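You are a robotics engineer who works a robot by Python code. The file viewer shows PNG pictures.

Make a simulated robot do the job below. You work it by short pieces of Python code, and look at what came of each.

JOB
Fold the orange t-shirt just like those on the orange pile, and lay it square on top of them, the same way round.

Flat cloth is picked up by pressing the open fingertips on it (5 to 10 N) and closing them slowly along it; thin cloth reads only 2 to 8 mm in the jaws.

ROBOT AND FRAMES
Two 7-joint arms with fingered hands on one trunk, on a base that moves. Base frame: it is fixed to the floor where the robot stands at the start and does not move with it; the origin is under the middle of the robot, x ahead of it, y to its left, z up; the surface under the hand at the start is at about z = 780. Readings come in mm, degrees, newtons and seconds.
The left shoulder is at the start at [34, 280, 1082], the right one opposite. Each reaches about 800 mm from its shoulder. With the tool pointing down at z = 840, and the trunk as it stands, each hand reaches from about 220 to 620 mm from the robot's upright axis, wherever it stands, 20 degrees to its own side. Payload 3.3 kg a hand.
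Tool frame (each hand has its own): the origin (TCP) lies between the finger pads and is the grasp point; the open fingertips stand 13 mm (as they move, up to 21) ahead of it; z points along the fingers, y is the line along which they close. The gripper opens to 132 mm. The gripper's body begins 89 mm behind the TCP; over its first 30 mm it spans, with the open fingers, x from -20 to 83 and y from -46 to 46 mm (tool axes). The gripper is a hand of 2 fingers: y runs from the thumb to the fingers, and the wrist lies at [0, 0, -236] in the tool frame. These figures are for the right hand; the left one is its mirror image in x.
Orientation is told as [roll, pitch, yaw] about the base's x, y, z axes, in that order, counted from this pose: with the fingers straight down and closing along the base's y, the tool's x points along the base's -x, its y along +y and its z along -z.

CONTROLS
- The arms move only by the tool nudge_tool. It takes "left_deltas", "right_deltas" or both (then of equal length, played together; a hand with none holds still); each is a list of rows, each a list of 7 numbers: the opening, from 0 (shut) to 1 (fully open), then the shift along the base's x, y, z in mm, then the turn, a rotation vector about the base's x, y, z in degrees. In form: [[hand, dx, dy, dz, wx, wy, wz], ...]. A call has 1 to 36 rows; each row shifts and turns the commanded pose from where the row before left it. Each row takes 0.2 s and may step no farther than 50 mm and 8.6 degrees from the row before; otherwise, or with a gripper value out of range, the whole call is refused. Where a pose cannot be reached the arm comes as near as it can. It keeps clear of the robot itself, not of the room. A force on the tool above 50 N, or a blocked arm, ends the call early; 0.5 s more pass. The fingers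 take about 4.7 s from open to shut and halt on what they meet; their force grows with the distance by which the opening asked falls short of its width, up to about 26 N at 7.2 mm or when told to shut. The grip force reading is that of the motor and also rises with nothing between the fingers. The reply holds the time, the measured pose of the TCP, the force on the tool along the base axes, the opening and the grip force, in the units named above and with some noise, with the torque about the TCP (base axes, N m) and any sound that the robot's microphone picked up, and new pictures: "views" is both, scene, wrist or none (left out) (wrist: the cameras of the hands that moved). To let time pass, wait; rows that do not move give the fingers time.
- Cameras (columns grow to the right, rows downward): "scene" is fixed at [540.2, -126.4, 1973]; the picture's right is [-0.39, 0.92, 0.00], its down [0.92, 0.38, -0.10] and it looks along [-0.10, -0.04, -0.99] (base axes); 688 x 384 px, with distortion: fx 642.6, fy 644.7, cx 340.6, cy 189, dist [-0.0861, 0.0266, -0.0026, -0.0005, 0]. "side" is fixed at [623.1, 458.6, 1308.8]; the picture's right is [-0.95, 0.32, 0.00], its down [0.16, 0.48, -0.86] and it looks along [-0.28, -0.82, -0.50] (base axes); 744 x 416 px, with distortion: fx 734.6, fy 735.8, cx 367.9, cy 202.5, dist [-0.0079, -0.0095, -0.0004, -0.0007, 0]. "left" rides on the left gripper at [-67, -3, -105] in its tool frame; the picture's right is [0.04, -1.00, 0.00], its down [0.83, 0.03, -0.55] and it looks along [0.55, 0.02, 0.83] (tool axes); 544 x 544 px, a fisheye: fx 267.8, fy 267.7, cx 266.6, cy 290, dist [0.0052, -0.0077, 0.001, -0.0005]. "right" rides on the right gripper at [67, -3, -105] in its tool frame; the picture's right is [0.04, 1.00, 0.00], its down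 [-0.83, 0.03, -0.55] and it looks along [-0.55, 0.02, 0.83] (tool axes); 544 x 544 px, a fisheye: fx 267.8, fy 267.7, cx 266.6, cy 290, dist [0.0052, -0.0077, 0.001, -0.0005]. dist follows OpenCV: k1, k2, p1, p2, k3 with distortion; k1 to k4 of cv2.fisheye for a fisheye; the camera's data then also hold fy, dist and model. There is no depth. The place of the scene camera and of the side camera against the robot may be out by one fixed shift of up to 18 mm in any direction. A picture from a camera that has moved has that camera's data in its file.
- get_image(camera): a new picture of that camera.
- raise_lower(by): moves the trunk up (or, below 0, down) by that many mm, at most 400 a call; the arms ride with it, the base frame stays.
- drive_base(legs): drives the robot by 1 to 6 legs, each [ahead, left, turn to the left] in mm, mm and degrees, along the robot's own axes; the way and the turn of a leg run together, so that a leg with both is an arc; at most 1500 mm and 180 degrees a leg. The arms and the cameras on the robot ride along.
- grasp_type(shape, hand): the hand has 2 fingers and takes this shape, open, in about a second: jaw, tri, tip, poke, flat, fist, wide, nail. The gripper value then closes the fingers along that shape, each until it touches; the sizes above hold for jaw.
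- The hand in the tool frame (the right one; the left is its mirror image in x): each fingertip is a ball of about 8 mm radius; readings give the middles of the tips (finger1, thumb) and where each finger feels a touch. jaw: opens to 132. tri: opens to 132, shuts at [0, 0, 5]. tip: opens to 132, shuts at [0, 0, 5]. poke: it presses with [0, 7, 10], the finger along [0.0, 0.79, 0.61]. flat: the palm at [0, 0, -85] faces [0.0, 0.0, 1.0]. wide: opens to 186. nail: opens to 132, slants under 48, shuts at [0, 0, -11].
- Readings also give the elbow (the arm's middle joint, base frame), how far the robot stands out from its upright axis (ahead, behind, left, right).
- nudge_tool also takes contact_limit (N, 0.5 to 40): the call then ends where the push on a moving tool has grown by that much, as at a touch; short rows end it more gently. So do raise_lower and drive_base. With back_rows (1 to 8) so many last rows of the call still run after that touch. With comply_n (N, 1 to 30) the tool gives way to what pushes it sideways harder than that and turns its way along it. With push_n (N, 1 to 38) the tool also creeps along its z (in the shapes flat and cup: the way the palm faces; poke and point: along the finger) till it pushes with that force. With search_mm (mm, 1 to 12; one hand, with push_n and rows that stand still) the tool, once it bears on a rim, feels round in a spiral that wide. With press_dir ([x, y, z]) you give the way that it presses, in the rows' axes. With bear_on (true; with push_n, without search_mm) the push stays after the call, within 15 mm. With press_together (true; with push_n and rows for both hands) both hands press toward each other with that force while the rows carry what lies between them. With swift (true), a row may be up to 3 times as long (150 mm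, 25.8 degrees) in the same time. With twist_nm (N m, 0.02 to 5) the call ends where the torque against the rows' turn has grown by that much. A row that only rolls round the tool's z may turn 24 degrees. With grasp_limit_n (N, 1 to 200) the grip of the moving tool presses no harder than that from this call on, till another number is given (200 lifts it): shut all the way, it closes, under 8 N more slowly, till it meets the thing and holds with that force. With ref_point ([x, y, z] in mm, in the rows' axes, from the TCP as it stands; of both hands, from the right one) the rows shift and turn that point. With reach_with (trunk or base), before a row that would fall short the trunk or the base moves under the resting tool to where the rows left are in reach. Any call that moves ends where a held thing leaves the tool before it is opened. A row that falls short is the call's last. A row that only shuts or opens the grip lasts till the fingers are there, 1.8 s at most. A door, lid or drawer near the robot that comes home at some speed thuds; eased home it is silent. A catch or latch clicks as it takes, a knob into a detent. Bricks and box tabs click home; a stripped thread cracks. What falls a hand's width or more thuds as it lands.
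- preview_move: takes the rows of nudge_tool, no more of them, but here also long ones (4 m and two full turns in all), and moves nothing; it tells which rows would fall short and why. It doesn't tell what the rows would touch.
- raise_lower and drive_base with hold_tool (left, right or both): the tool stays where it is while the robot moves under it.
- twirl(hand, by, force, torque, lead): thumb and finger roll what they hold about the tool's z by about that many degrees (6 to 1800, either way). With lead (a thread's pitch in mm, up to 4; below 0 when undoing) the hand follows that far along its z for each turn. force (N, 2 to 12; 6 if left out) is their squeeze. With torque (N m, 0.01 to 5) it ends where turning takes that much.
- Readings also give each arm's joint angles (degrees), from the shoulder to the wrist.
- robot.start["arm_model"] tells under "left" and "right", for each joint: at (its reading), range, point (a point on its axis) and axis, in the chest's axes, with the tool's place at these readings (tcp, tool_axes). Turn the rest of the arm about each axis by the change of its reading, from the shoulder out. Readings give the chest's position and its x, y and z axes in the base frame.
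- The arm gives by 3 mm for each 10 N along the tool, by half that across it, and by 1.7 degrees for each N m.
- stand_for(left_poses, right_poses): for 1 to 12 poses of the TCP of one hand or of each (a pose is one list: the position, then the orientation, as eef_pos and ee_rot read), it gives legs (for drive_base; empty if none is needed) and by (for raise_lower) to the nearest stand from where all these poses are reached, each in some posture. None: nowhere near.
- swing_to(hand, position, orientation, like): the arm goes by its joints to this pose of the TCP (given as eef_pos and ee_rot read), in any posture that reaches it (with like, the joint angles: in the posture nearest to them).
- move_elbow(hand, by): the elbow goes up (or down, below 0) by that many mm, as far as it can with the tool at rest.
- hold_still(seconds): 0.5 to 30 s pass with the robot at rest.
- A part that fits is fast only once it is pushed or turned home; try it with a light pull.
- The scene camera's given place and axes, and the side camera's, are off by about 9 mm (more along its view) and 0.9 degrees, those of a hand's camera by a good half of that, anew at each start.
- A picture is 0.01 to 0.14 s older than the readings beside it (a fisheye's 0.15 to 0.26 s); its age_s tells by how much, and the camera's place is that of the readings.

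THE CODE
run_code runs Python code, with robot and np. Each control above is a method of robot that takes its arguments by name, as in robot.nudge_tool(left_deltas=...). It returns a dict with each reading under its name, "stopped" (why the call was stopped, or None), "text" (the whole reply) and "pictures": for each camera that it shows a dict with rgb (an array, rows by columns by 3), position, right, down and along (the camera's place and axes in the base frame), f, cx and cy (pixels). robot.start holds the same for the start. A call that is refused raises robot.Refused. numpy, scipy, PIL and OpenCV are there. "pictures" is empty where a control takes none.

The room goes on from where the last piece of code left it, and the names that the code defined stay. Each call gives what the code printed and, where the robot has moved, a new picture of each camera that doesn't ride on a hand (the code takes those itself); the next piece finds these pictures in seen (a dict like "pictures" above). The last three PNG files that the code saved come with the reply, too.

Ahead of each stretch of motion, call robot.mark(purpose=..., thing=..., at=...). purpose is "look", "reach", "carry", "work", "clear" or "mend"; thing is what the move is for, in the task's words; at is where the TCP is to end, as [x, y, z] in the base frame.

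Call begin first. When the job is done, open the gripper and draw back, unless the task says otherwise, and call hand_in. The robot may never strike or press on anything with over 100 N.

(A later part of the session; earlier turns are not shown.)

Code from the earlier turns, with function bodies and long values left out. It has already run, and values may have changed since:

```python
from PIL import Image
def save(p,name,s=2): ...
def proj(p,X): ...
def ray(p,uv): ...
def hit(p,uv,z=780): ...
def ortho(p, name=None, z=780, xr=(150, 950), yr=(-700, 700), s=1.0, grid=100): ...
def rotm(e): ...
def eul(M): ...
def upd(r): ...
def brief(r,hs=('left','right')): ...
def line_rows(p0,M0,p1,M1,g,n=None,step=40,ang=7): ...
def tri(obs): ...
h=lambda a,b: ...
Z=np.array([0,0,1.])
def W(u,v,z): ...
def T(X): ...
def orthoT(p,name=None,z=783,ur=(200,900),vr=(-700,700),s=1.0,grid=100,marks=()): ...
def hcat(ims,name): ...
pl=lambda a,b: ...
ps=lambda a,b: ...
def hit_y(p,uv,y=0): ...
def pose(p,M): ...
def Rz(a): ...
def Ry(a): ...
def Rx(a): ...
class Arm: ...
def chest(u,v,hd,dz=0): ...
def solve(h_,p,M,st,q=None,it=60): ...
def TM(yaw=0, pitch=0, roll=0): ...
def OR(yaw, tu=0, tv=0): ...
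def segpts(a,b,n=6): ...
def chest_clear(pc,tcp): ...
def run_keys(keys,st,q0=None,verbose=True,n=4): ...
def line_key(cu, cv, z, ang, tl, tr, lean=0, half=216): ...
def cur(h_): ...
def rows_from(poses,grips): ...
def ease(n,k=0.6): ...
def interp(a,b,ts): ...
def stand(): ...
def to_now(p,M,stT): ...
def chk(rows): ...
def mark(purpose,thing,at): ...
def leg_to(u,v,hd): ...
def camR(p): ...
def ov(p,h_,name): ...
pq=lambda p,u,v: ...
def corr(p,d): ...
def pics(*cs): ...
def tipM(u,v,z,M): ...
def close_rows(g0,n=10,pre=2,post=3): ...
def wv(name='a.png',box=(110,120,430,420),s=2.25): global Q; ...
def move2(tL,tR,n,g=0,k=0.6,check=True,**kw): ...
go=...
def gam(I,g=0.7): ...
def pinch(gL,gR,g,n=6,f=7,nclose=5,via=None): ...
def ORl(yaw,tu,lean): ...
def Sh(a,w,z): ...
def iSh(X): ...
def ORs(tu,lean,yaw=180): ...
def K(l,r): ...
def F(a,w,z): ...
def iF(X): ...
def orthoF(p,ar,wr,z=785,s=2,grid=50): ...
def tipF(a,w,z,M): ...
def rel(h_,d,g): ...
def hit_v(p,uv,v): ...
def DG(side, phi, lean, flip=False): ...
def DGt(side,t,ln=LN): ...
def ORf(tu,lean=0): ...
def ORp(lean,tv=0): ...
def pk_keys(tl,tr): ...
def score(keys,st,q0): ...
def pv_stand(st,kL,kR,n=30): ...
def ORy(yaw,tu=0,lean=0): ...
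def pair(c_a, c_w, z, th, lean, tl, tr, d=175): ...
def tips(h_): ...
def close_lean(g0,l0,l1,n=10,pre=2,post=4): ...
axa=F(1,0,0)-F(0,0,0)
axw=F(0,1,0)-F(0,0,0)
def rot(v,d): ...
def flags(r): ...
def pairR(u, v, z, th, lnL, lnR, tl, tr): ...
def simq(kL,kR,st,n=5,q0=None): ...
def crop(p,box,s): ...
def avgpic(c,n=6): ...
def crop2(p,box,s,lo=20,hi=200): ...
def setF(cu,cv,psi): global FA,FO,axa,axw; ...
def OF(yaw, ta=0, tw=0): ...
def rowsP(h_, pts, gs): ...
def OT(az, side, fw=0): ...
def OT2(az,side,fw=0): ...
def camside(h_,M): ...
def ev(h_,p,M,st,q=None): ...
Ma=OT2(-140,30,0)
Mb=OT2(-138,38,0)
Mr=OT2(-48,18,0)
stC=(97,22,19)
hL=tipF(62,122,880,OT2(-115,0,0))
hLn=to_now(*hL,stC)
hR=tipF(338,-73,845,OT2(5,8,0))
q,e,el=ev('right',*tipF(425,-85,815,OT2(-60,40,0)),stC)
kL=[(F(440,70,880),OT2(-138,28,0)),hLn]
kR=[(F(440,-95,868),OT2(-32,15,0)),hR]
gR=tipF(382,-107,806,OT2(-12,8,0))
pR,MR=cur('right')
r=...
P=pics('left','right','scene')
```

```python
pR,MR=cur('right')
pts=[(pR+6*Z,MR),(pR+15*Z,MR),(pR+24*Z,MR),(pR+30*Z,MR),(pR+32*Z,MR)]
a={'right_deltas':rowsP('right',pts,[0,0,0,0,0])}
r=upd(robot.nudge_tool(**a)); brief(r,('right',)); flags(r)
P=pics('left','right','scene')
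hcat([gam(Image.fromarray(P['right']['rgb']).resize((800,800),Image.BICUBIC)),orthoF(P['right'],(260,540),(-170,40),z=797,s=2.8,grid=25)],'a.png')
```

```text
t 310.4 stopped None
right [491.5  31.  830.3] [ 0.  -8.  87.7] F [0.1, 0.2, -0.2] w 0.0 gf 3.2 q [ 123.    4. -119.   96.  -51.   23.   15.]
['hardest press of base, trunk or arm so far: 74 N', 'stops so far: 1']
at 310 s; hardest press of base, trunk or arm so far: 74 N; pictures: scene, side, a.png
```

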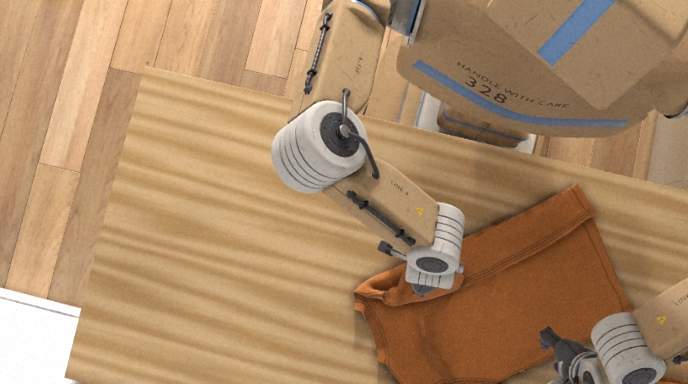

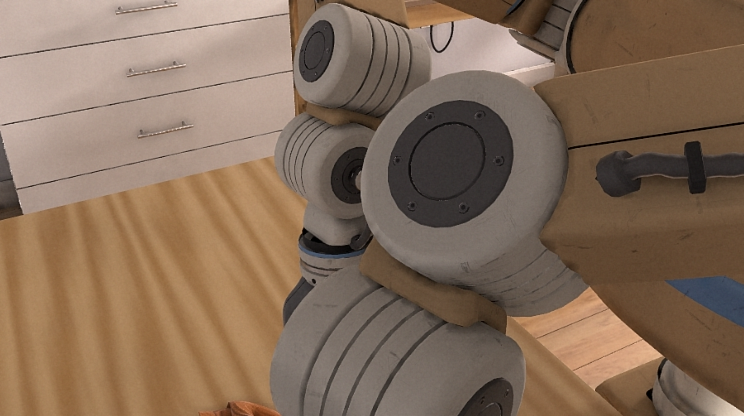

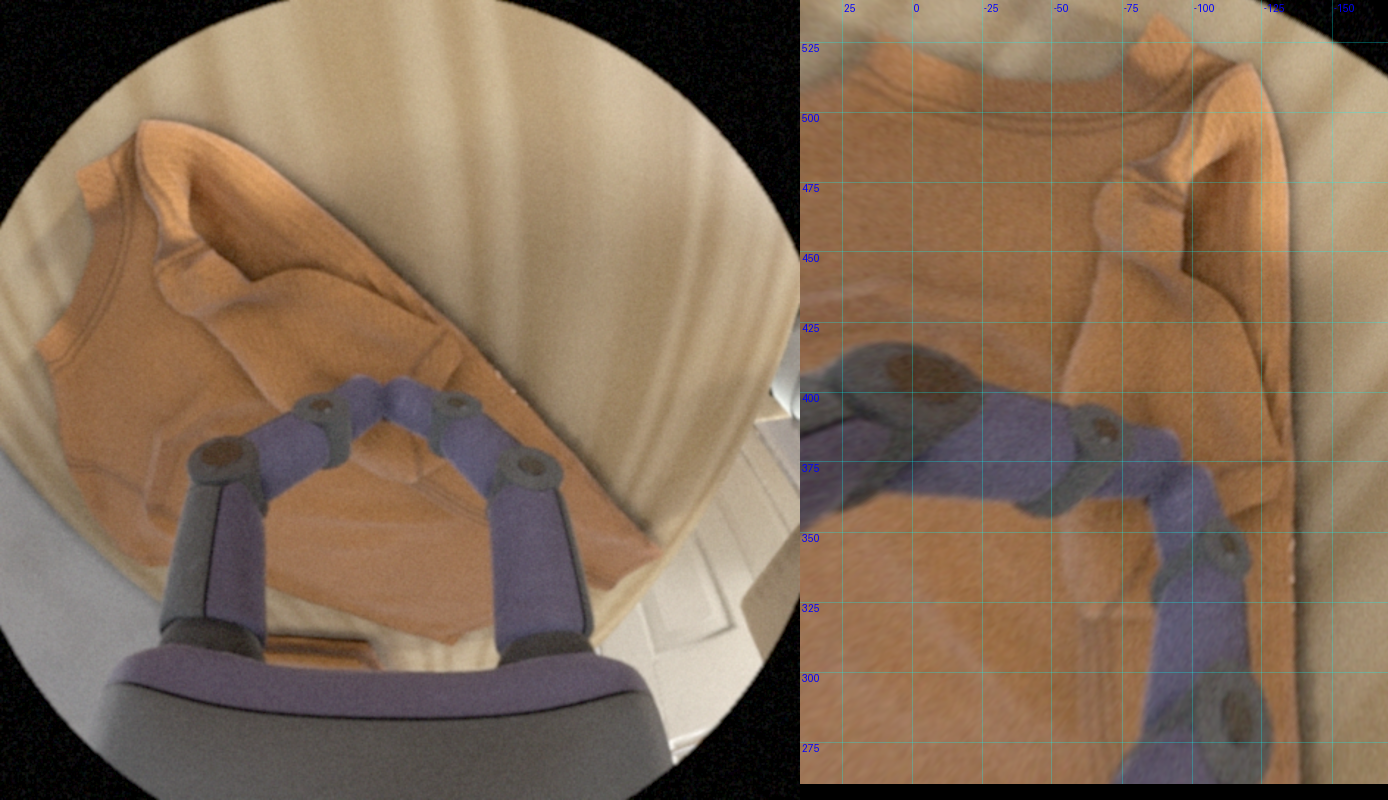

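```python
gR=tipF(378,-108,805,OT2(-32,8,0))
r=go(None,[tipF(380,-108,822,OT2(-24,8,0)),gR],8,g=0.29,k=0.7)
r=upd(robot.nudge_tool(right_deltas=close_rows(0.29,6,pre=5,post=3),push_n=4.5,press_dir=[0,0,-1])); brief(r,('right',)); flags(r); print(tips('right'))
pR,MR=cur('right')
if r['right_grip_width']>3:
    r=go(None,[(pR+2*axw+14*Z,MR),(pR+16*axw+3*axa+36*Z,OT2(-30,12,0))],5,g=0,k=0.8); flags(r)
P=pics('left','right','scene')
hcat([gam(Image.fromarray(P['right']['rgb']).resize((800,800),Image.BICUBIC)),orthoF(P['scene'],(260,540),(-170,40),z=795,s=2.8,grid=25)],'a.png')
```

```text
t 312.4 stopped None
left [547.  271.9 884.9] [ -0.2  -0.3 -36.9] F [0.2, 0.1, 0.1] w 26.5 gf 0.1 q [ 129.    5. -135.   75.  -58.   43. -155.]
right [487.2  34.2 809.6] [ 0.1 -7.9 67.6] F [0.2, 0.4, 0.0] w 37.6 gf 0.1 q [ 118.    3. -116.   98.  -55.   16.   36.]
t 317.5 stopped None
right [487.4  34.3 796.9] [-0.1 -8.  67.6] F [0.5, 0.1, 4.4] w 12.9 gf 25.9 q [ 117.    2. -117.   98.  -54.   14.   36.]
['hardest press of base, trunk or arm so far: 74 N', 'stops so far: 1']
[array([ 371.1, -110.9,  794.9]), array([ 388.1, -104.7,  794.6])]
t 319.0 stopped None
left [547.  271.9 884.9] [ -0.2  -0.3 -36.9] F [0.2, 0.1, 0.1] w 26.5 gf 0.1 q [ 129.    5. -135.   75.  -58.   43. -155.]
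right [500.8  43.1 831.1] [ -0.3 -11.7  69.2] F [0.3, 0.2, -0.1] w 12.1 gf 25.8 q [ 120.    5. -115.   98.  -54.   16.   33.]
['hardest press of base, trunk or arm so far: 74 N', 'stops so far: 1']
at 319 s; hardest press of base, trunk or arm so far: 74 N; pictures: scene, side, a.png
```

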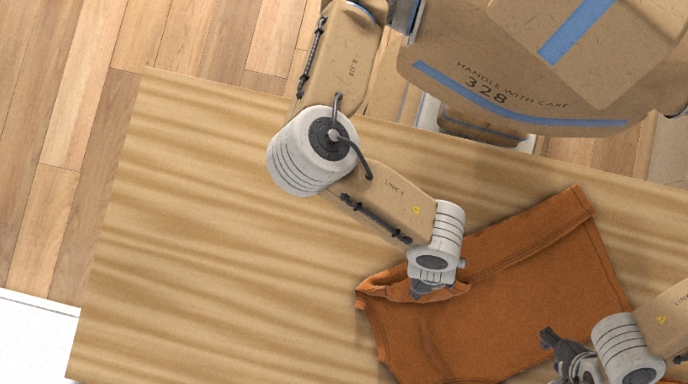

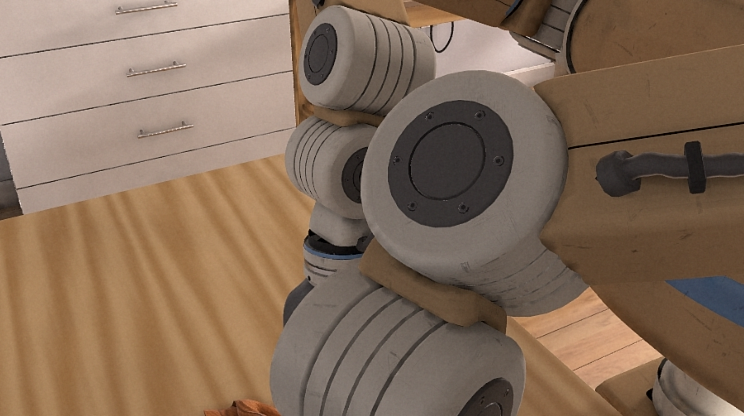

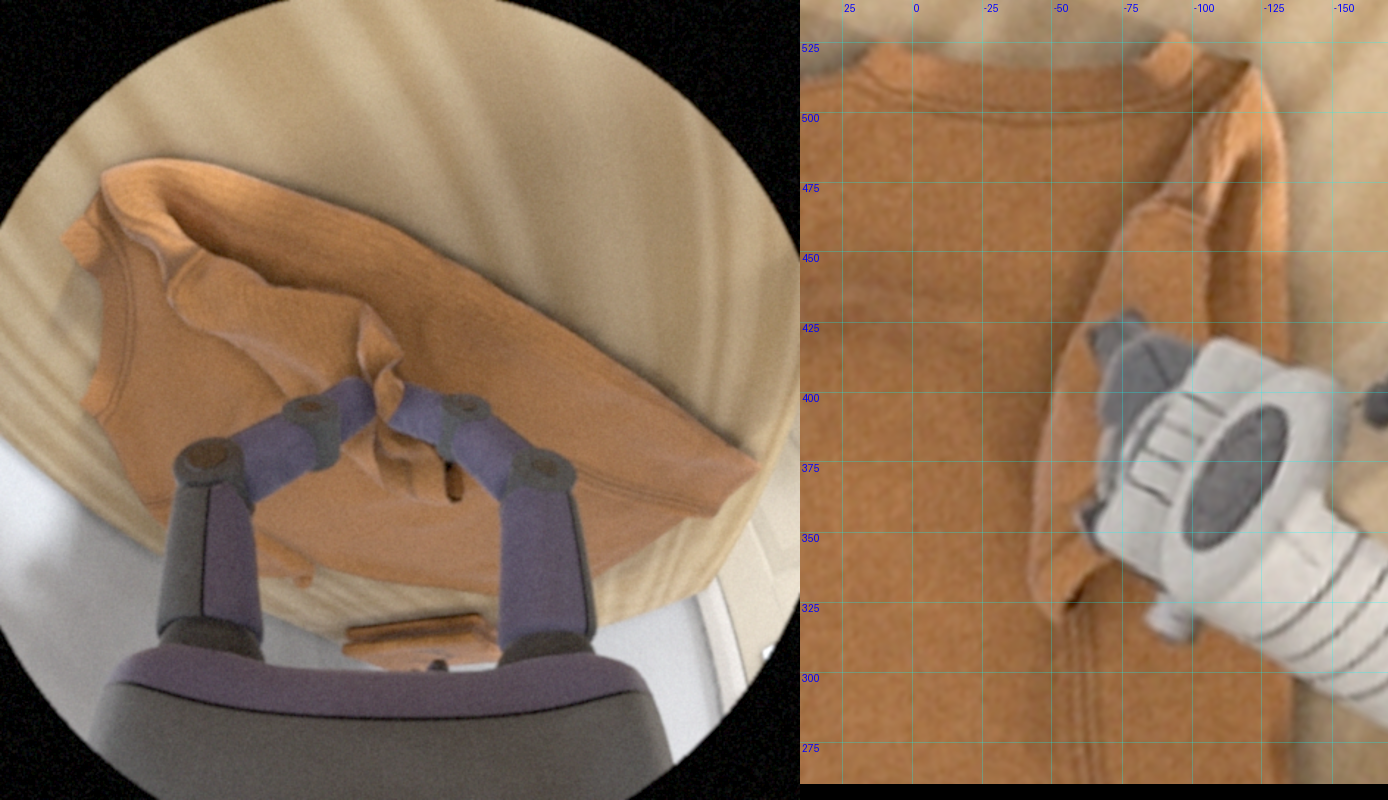

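```python
kR=[(F(392,-55,850),OT2(-42,16,0)),(F(408,-10,838),OT2(-58,20,0)),(F(420,20,808),OT2(-66,22,0))]
simq([],kR,stand())
mark('mend','orange t-shirt',kR[-1][0])
r=go(None,kR,10,g=0,k=0.8); flags(r)
P=pics('right','scene')
hcat([gam(Image.fromarray(P['right']['rgb']).resize((800,800),Image.BICUBIC)),orthoF(P['scene'],(260,540),(-170,90),z=795,s=2.8,grid=25)],'a.png')
```

```text
r 1 [ 119.    4. -114.   91.  -54.   15.   41.] 0 0 elb [ 389. -267. 1196.]
r 2 [ 115.   -1. -114.   81.  -56.    9.   51.] 0 0 elb [ 397. -242. 1175.]
r 3 [ 108.   -6. -114.   70.  -57.    5.   53.] 0 0 elb [ 404. -218. 1140.]
t 321.8 stopped None
left [547.  272.1 884.9] [ -0.2  -0.3 -36.9] F [0.3, 0.0, 0.1] w 26.5 gf 0.1 q [ 129.    5. -135.   75.  -58.   43. -155.]
right [607.9  95.8 807.7] [ -0.1 -22.3  34.1] F [0.0, 0.4, -0.3] w 11.7 gf 25.8 q [ 110.   -6. -115.   71.  -55.    5.   54.]
['hardest press of base, trunk or arm so far: 74 N', 'stops so far: 1']
at 323 s; hardest press of base, trunk or arm so far: 74 N; pictures: scene, side, a.png
```

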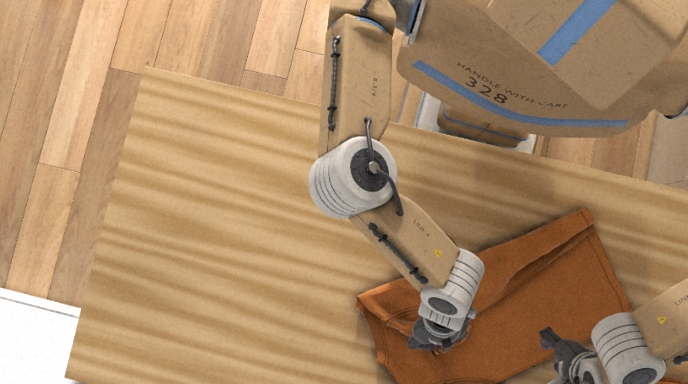

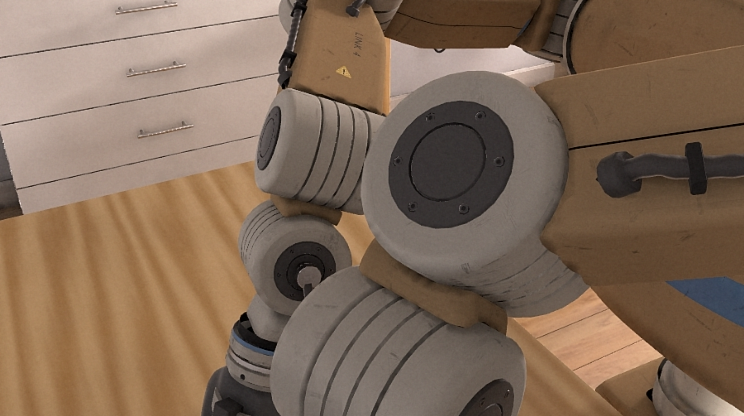

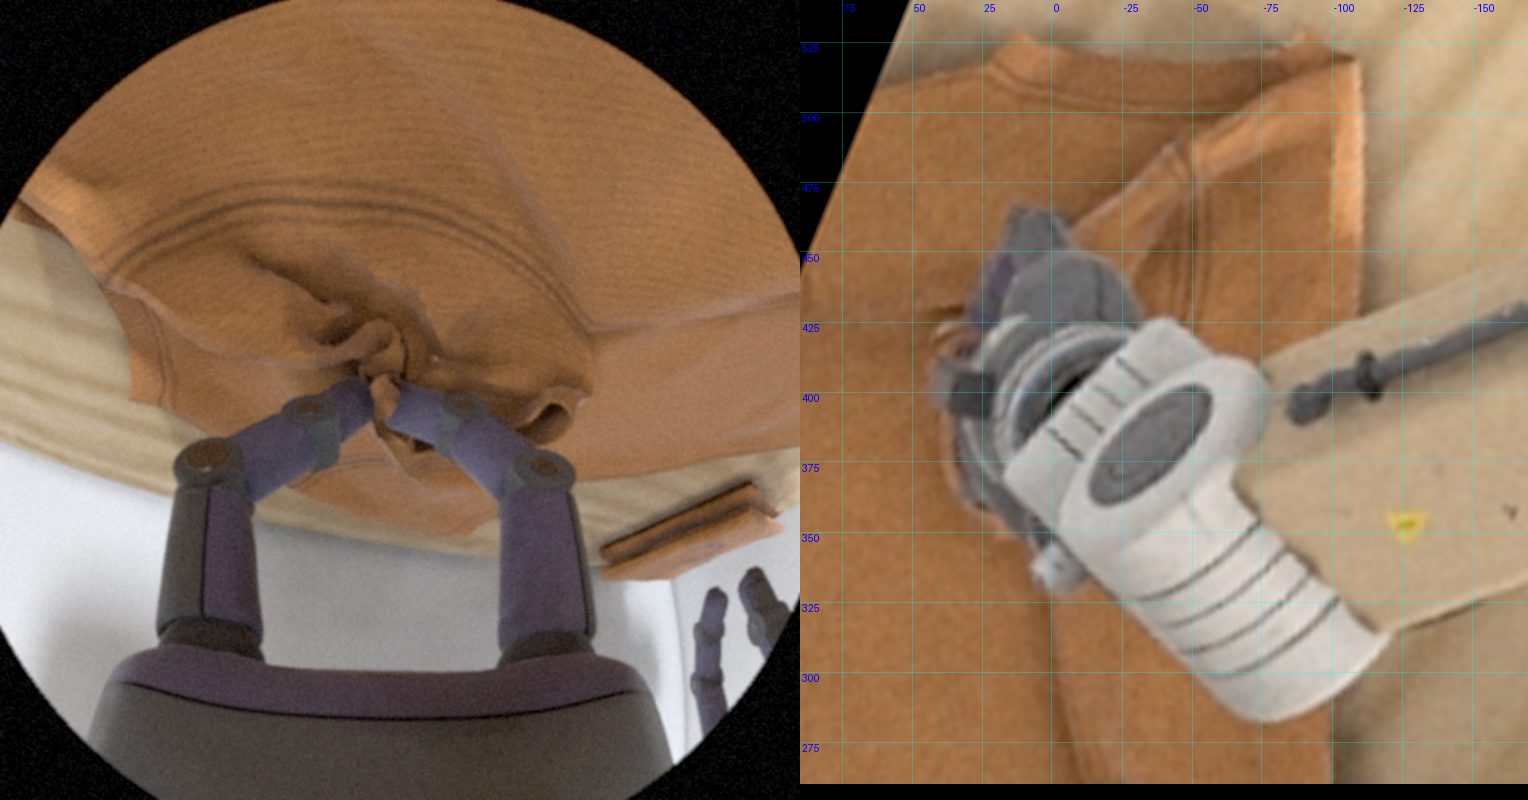

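```python
P=pics('left','right','scene')
hcat([orthoF(P[c],(20,550),(-170,240),z=788,s=1.5,grid=50) for c in ['scene','left','right']],'a.png')
```

```text
at 323 s; hardest press of base, trunk or arm so far: 74 N; pictures: a.png
```

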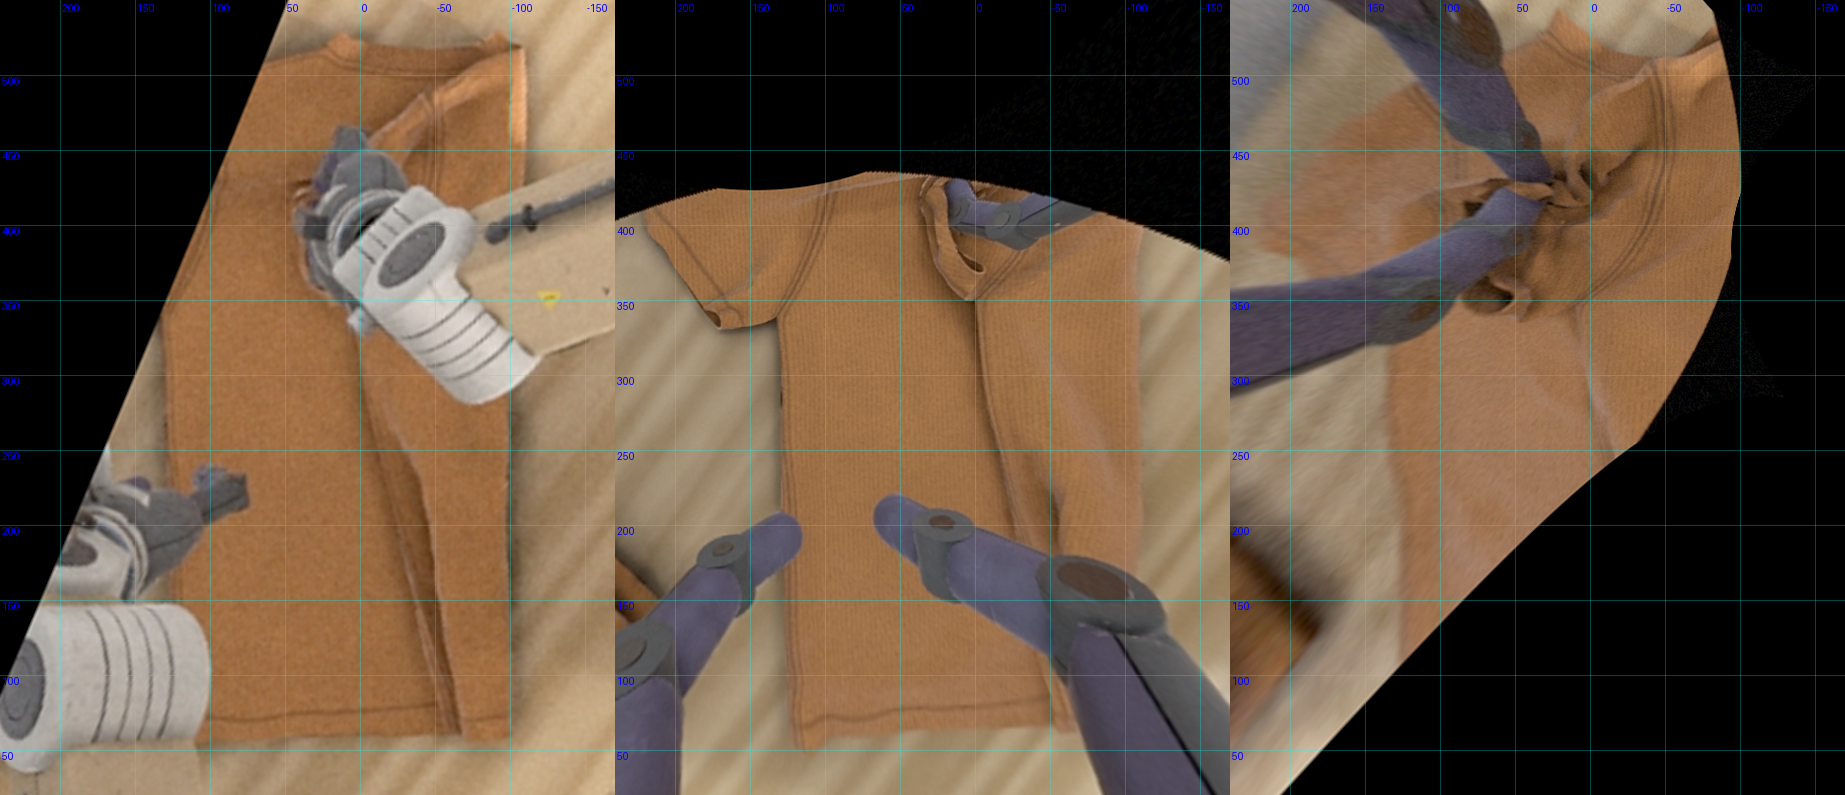

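```python
Mr=OT2(-58,16,0)
kR=[(F(414,-20,850),OT2(-62,20,0)),(F(410,-62,887),Mr),(F(408,-110,912),Mr),(F(408,-145,885),Mr),(F(408,-166,858),Mr)]
simq([],kR,stand(),n=2)
mark('mend','orange t-shirt',F(416,-30,810))
r=go(None,kR,13,g=0,k=0.6); flags(r)
P=pics('left','right','scene')
hcat([orthoF(P[c],(20,550),(-220,190),z=788,s=1.5,grid=50) for c in ['scene','left']]+[gam(Image.fromarray(P['right']['rgb']).resize((700,700),Image.BICUBIC))],'a.png')
```

```text
r 1 [ 116.    1. -112.   84.  -59.    8.   56.] 0 0 elb [ 394. -250. 1183.]
r 2 [ 125.    5. -112.   93.  -59.   17.   57.] 0 0 elb [ 376. -270. 1222.]
r 3 [ 132.   12. -112.  107.  -58.   18.   64.] 0 0 elb [ 353. -303. 1253.]
r 4 [ 132.   16. -113.  118.  -56.   11.   69.] 0 0 elb [ 352. -323. 1247.]
r 5 [ 129.   17. -115.  125.  -55.    5.   72.] 0 0 elb [ 358. -332. 1236.]
t 326.1 stopped None
left [547.  271.4 884.9] [ -0.2  -0.3 -36.9] F [0.3, 0.1, 0.1] w 26.5 gf 0.1 q [ 129.    5. -135.   75.  -58.   44. -155.]
right [467.6 -28.7 858.4] [  0.3 -16.   41.3] F [-0.2, 0.2, 0.3] w 11.6 gf 26.2 q [ 123.   20. -106.  124.  -64.    4.   71.]
['hardest press of base, trunk or arm so far: 74 N', 'stops so far: 1']
at 327 s; hardest press of base, trunk or arm so far: 74 N; pictures: scene, side, a.png
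```

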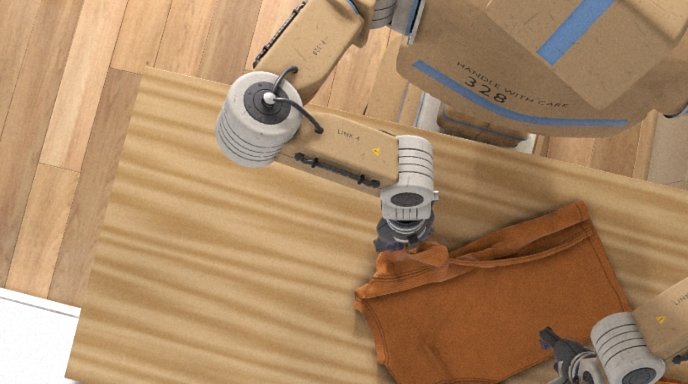

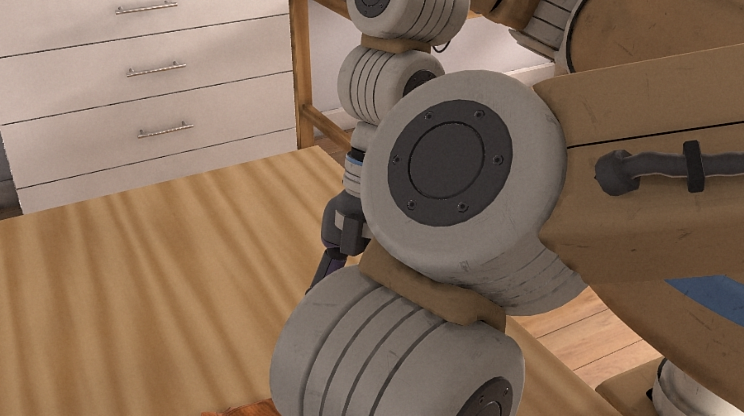

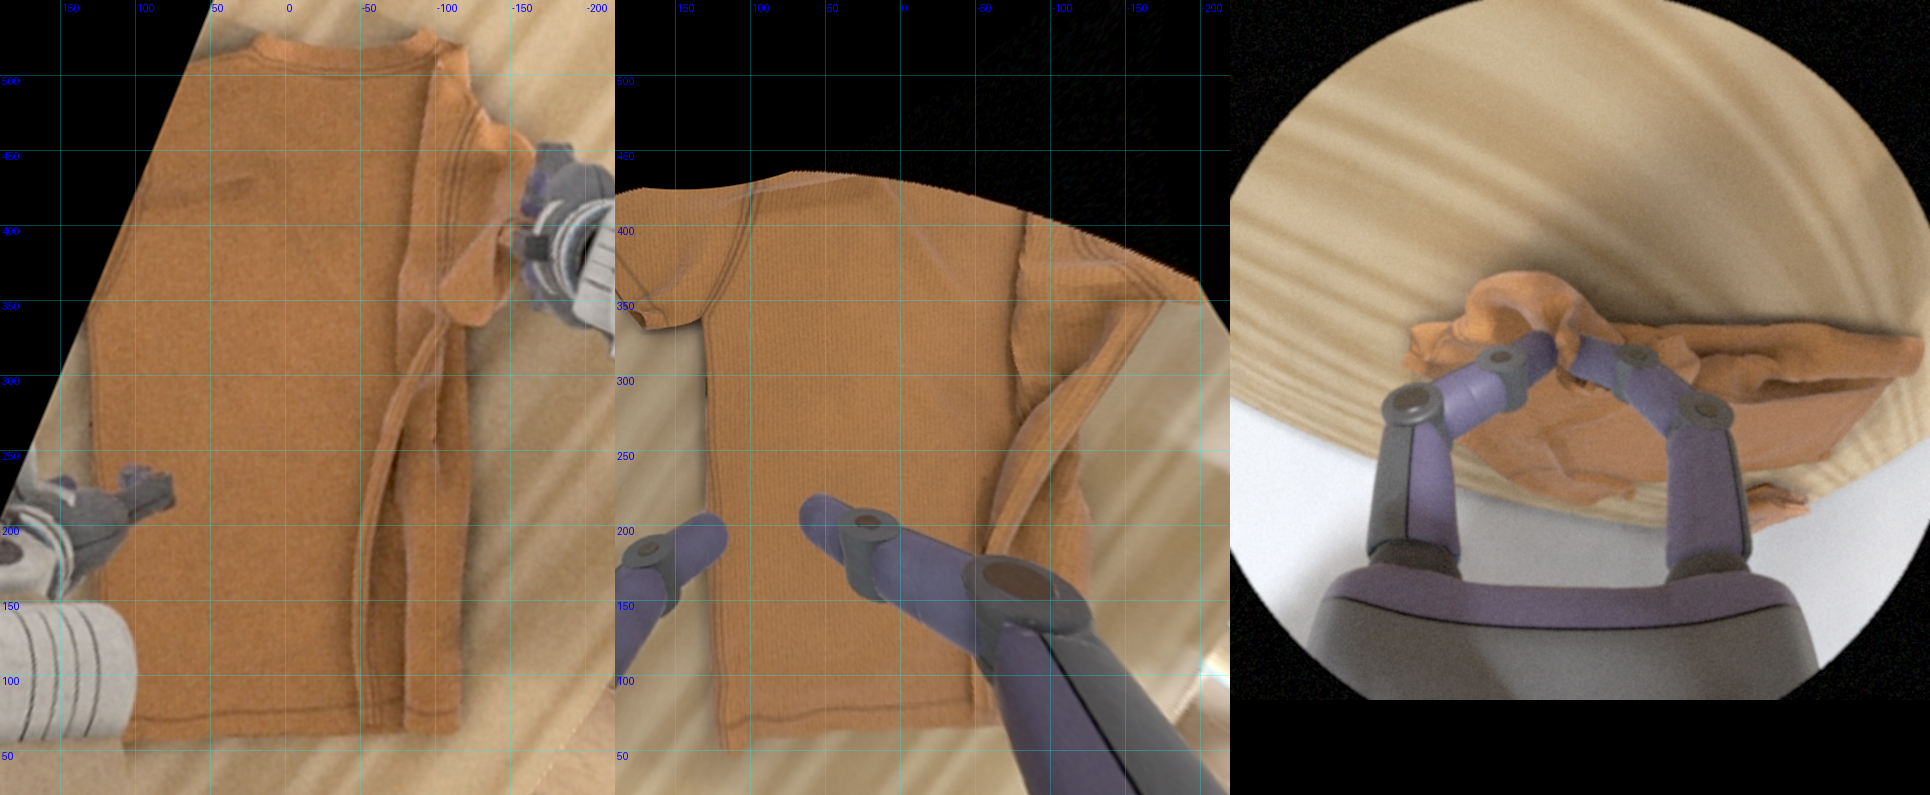

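```python
kR=[(F(410,-200,850),OT2(-58,12,0)),(F(412,-232,832),OT2(-58,8,0))]
simq([],kR,stand(),n=2)
r=go(None,kR,6,g=0,k=0.7); flags(r)
P=pics('left','right','scene')
hcat([orthoF(P[c],(20,550),(-270,160),z=788,s=1.5,grid=50) for c in ['scene','left']]+[gam(Image.fromarray(P['right']['rgb']).resize((700,700),Image.BICUBIC))],'a.png')
```

```text
r 1 [ 127.   20. -112.  129.  -59.    6.   73.] 0 0 elb [ 359. -346. 1226.]
r 2 [ 127.   21. -116.  133.  -57.    7.   75.] 0 0 elb [ 359. -349. 1225.]
t 330.4 stopped None
left [547.  271.4 884.9] [ -0.2  -0.2 -36.9] F [0.3, 0.1, 0.1] w 26.5 gf 0.0 q [ 129.    5. -135.   75.  -58.   44. -155.]
right [422.9 -76.4 831.5] [ 0.  -7.8 41.8] F [-0.1, 0.8, -0.2] w 11.6 gf 25.7 q [ 122.   22. -109.  132.  -65.    6.   74.]
['hardest press of base, trunk or arm so far: 74 N', 'stops so far: 1']
at 331 s; hardest press of base, trunk or arm so far: 74 N; pictures: scene, side, a.png
```

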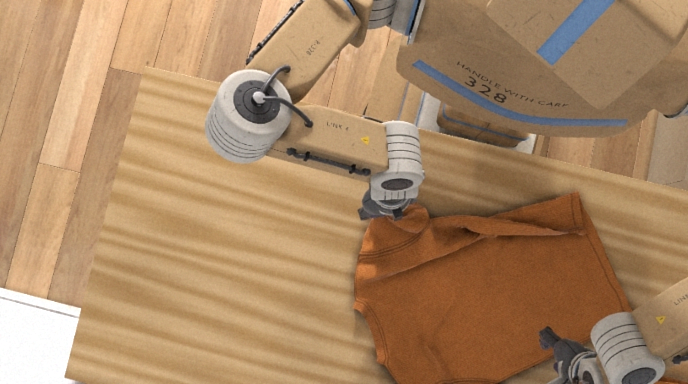

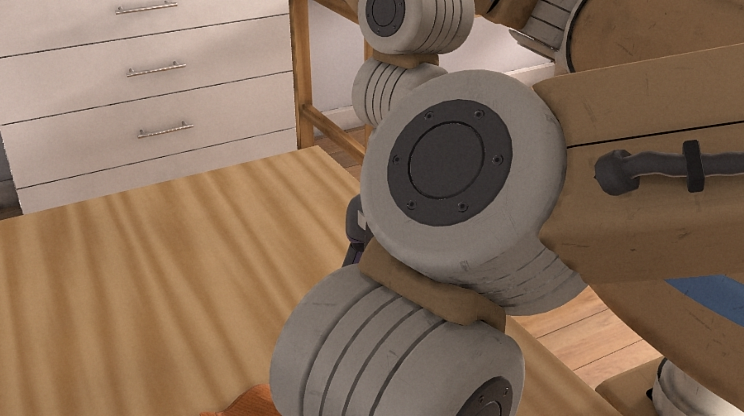

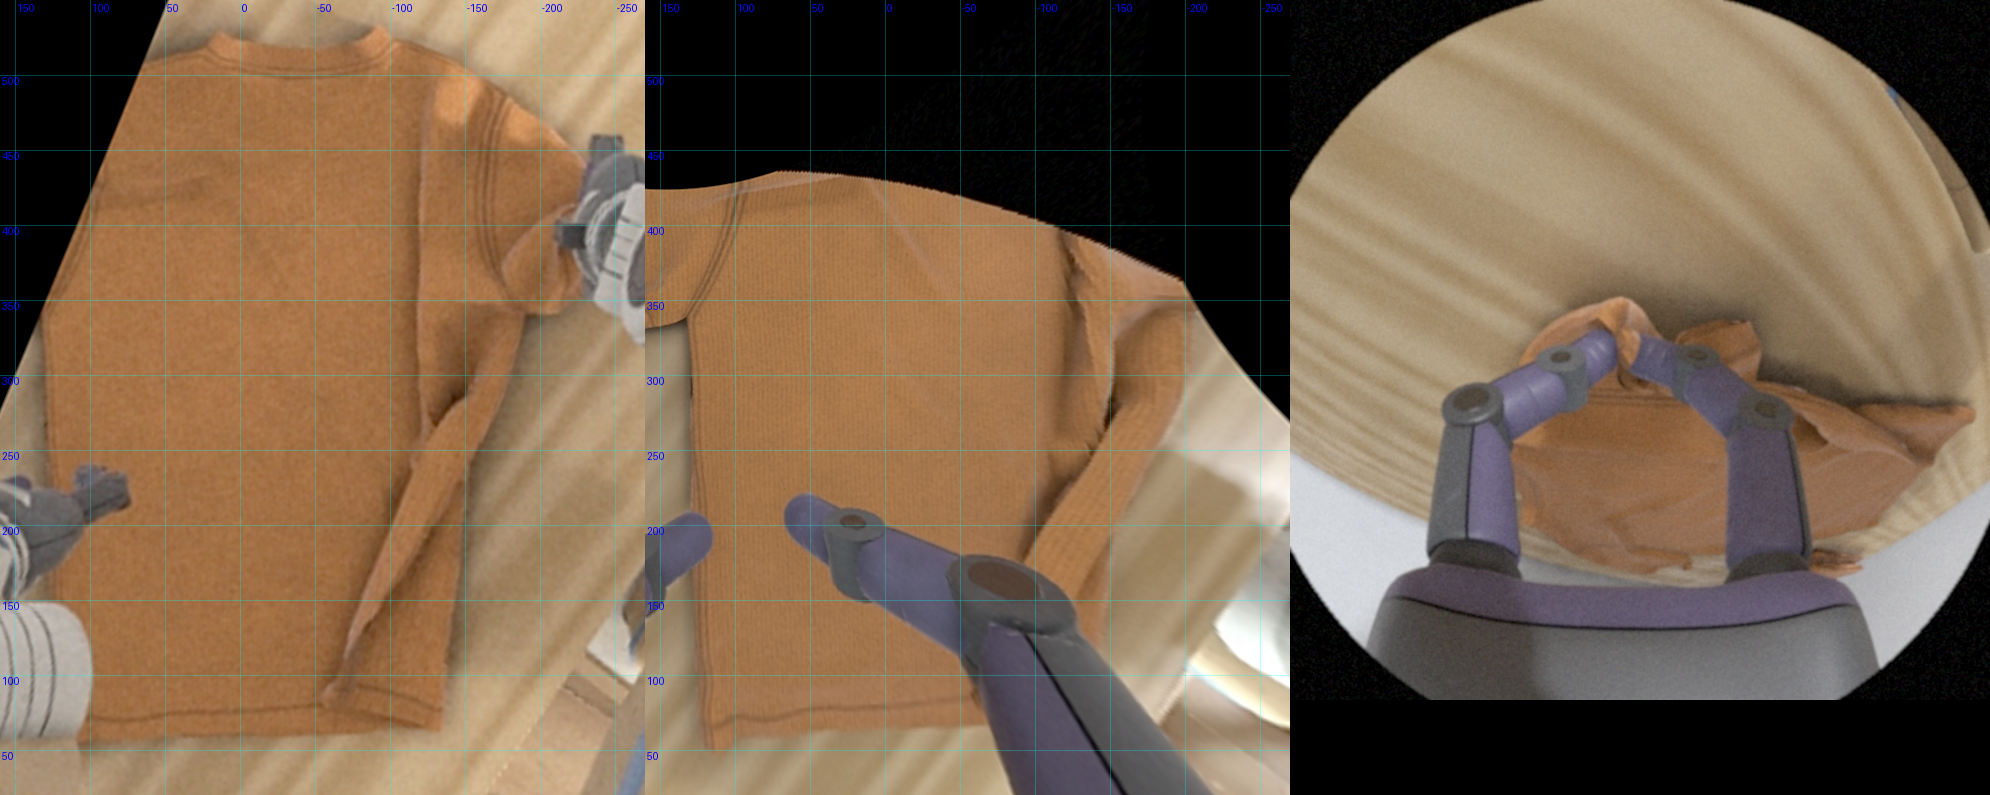

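```python
kR=[(F(410,-195,855),OT2(-58,10,0)),(F(409,-135,866),OT2(-58,12,0)),(F(410,-82,850),OT2(-60,13,0)),(F(413,-48,826),OT2(-62,13,0)),(F(414,-37,812),OT2(-62,12,0))]
simq([],kR,stand(),n=2)
r=go(None,kR,13,g=0,k=0.7); flags(r)
P=pics('left','right','scene')
hcat([orthoF(P[c],(20,550),(-200,160),z=788,s=1.5,grid=50) for c in ['scene','left']]+[gam(Image.fromarray(P['right']['rgb']).resize((780,780),Image.BICUBIC))],'a.png')
```

```text
r 1 [ 128.   19. -113.  125.  -59.   10.   72.] 0 0 elb [ 359. -338. 1231.]
r 2 [ 128.   12. -115.  111.  -56.   14.   66.] 0 0 elb [ 365. -304. 1234.]
r 3 [ 124.    4. -118.   97.  -55.   15.   62.] 0 0 elb [ 380. -267. 1215.]
r 4 [ 118.   -1. -119.   85.  -55.   16.   58.] 0 0 elb [ 392. -240. 1187.]
r 5 [ 115.   -4. -119.   78.  -57.   17.   55.] 0 0 elb [ 397. -228. 1170.]
t 334.8 stopped None
left [547.1 272.  884.8] [ -0.2  -0.3 -36.9] F [0.2, 0.1, 0.1] w 26.5 gf 0.1 q [ 129.    5. -135.   75.  -58.   43. -155.]
right [564.3  59.5 811.9] [  0.  -12.4  37.8] F [0.1, 0.3, -0.4] w 11.6 gf 26.1 q [ 113.   -3. -115.   78.  -60.   14.   53.]
['hardest press of base, trunk or arm so far: 74 N', 'stops so far: 1']
at 335 s; hardest press of base, trunk or arm so far: 74 N; pictures: scene, side, a.png
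```

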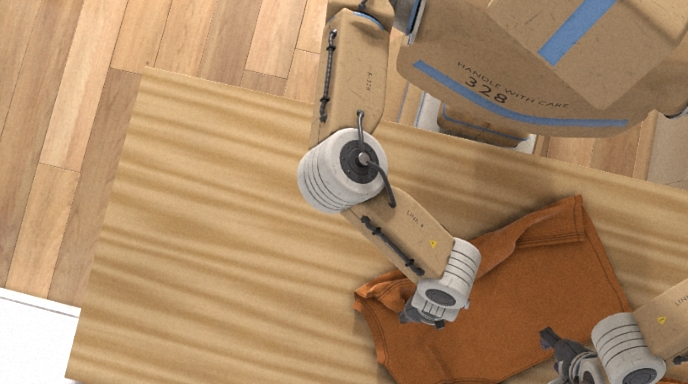

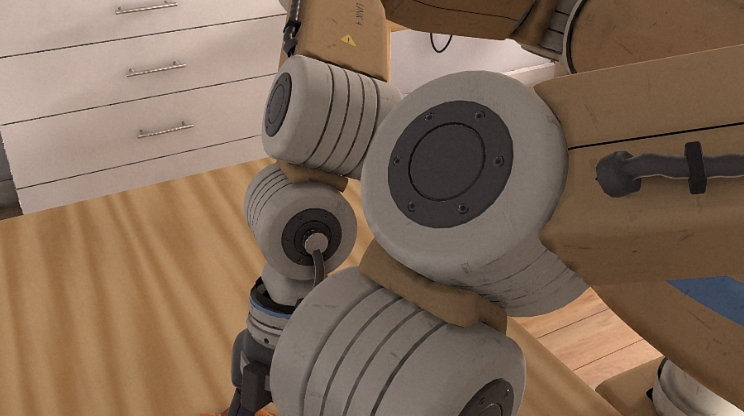

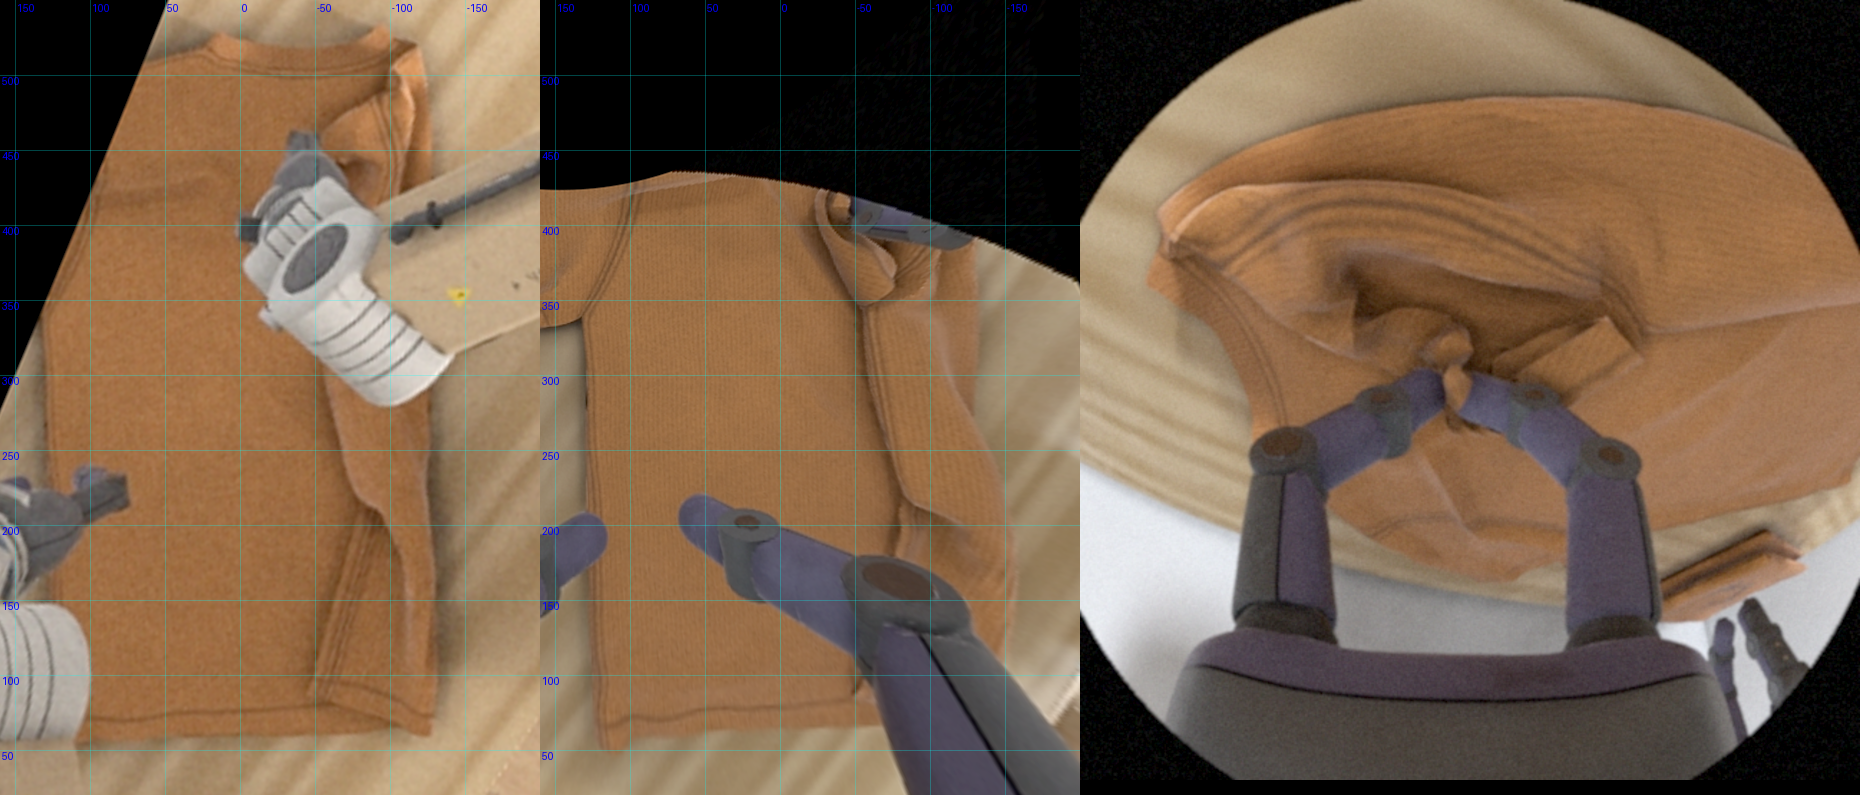

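```python
pR,MR=cur('right')
pts=[(417,-33,811,0),(421,-27,810,0),(424,-23,809,0),(424,-22,809,0.08),(424,-22,809,0.16),(424,-21,810,0.22),(424,-20,813,0.26),(424,-17,822,0.26),(424,-12,838,0.26),(424,-5,856,0.26),(424,2,870,0.24),(424,6,878,0.22),(424,8,880,0.22)]
M2=OT2(-50,24,0); ts=[0,0,0,0,0,0,0,0.1,0.3,0.55,0.8,0.95,1]
Ms=[m for p,m in interp((pR,MR),(pR,M2),ts)]
a={'right_deltas':rowsP('right',[(F(x,y,z),m) for (x,y,z,g),m in zip(pts,Ms)],[g for x,y,z,g in pts])}
simq([],[(F(424,-22,809),MR),(F(424,8,880),M2)],stand())
pv=robot.preview_move(**a)['text']; print(pv.split('\n')[0])
if 'every row' in pv:
    r=upd(robot.nudge_tool(**a)); brief(r); flags(r)
P=pics('left','right','scene')
hcat([orthoF(P[c],(20,550),(-200,160),z=788,s=1.5,grid=50) for c in ['scene','right']]+[gam(Image.fromarray(P['right']['rgb']).resize((780,780),Image.BICUBIC))],'a.png')
```

```text
r 1 [ 112.   -5. -118.   71.  -58.   17.   50.] 0 0 elb [ 400. -222. 1158.]
r 2 [ 118.    3. -113.   79.  -53.   14.   40.] 0 0 elb [ 391. -260. 1192.]
every row is in reach
t 338.5 stopped None
left [547.1 271.9 884.8] [ -0.2  -0.3 -36.9] F [0.2, 0.0, 0.0] w 26.5 gf 0.0 q [ 129.    5. -135.   75.  -58.   43. -155.]
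right [602.3  83.  880.3] [ -0.1 -23.5  49.5] F [0.2, 0.2, 0.0] w 27.9 gf 0.1 q [ 120.    2. -114.   79.  -52.   15.   41.]
['hardest press of base, trunk or arm so far: 74 N', 'stops so far: 1']
at 339 s; hardest press of base, trunk or arm so far: 74 N; pictures: scene, side, a.png
```

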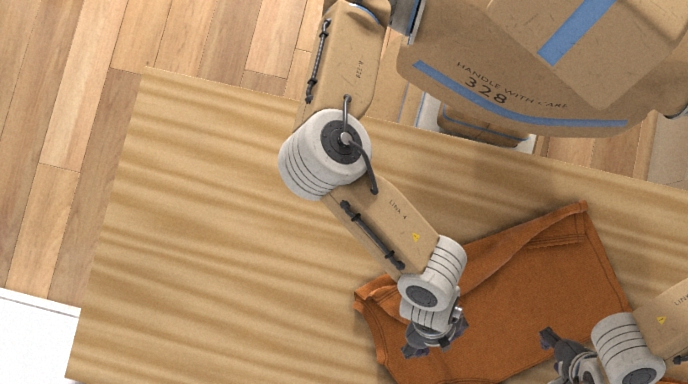

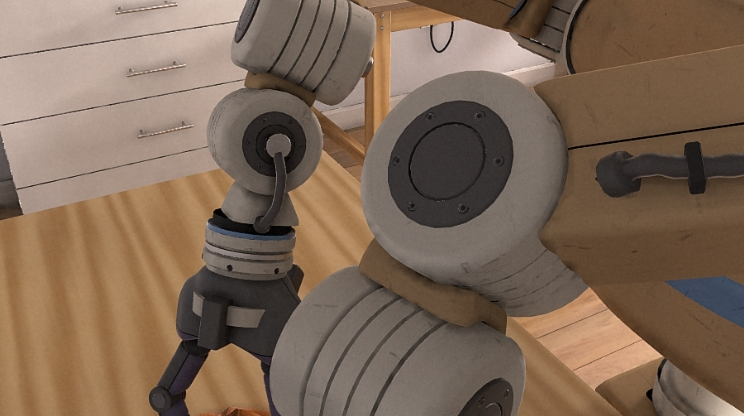

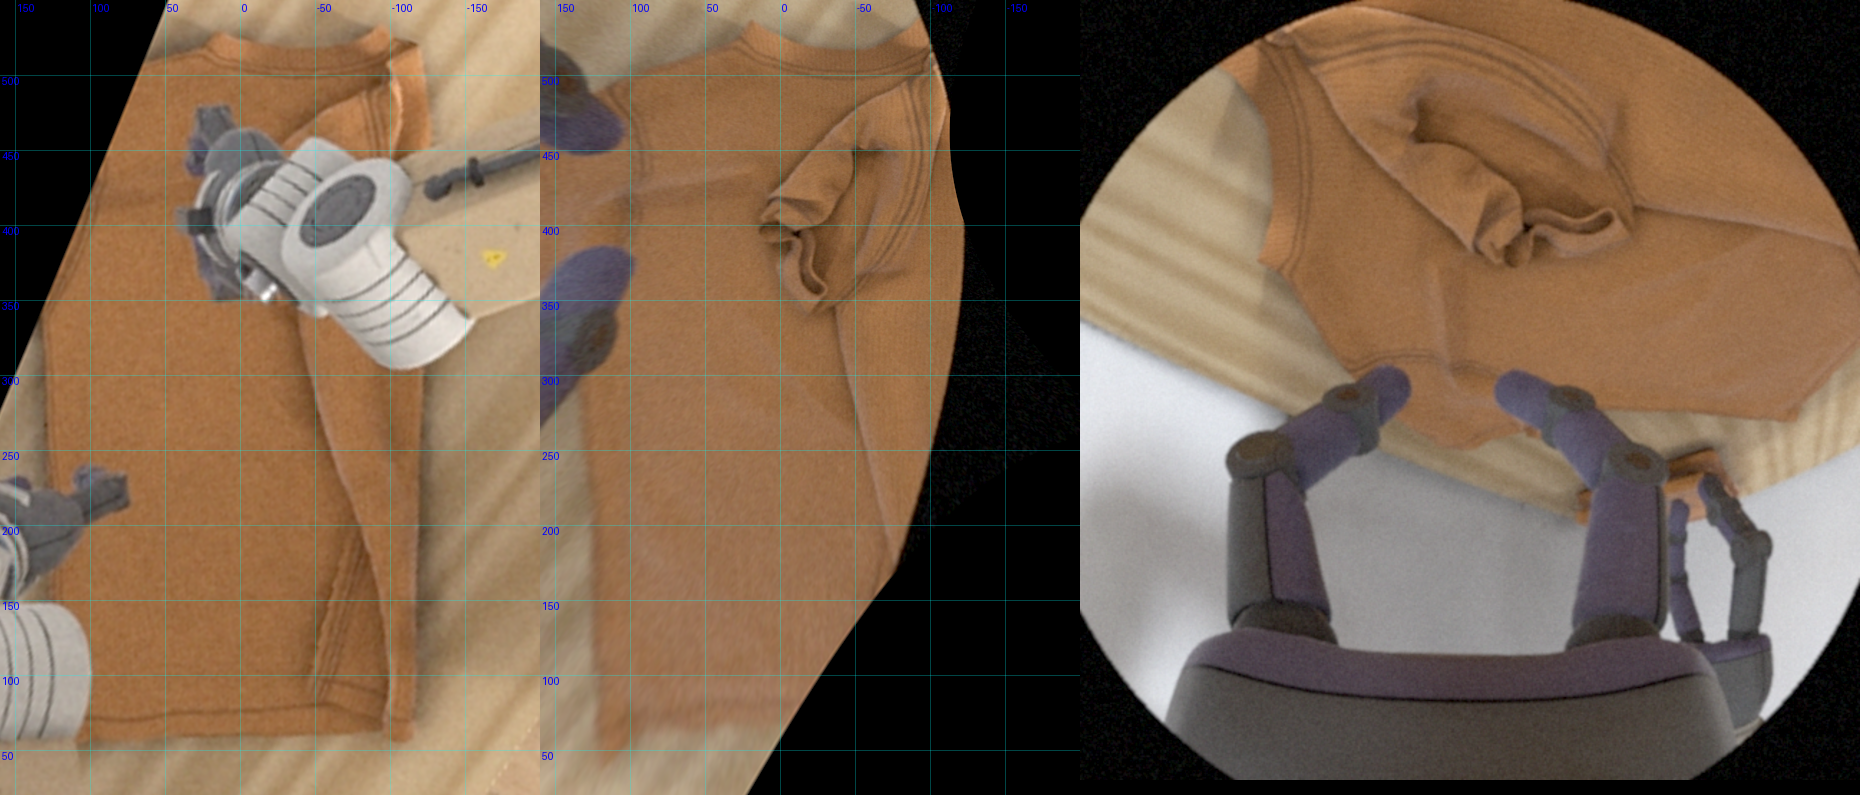

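```python
P=pics('left','right','scene')
hcat([crop2(P['left'],(370,60,544,400),3,hi=190),crop2(P['scene'],(440,185,610,300),5.5,hi=210)],'a.png')
orthoF(P['left'],(20,450),(-200,160),z=788,s=2,grid=50).save('b.png')
```

```text
at 339 s; hardest press of base, trunk or arm so far: 74 N; pictures: a.png, b.png
```

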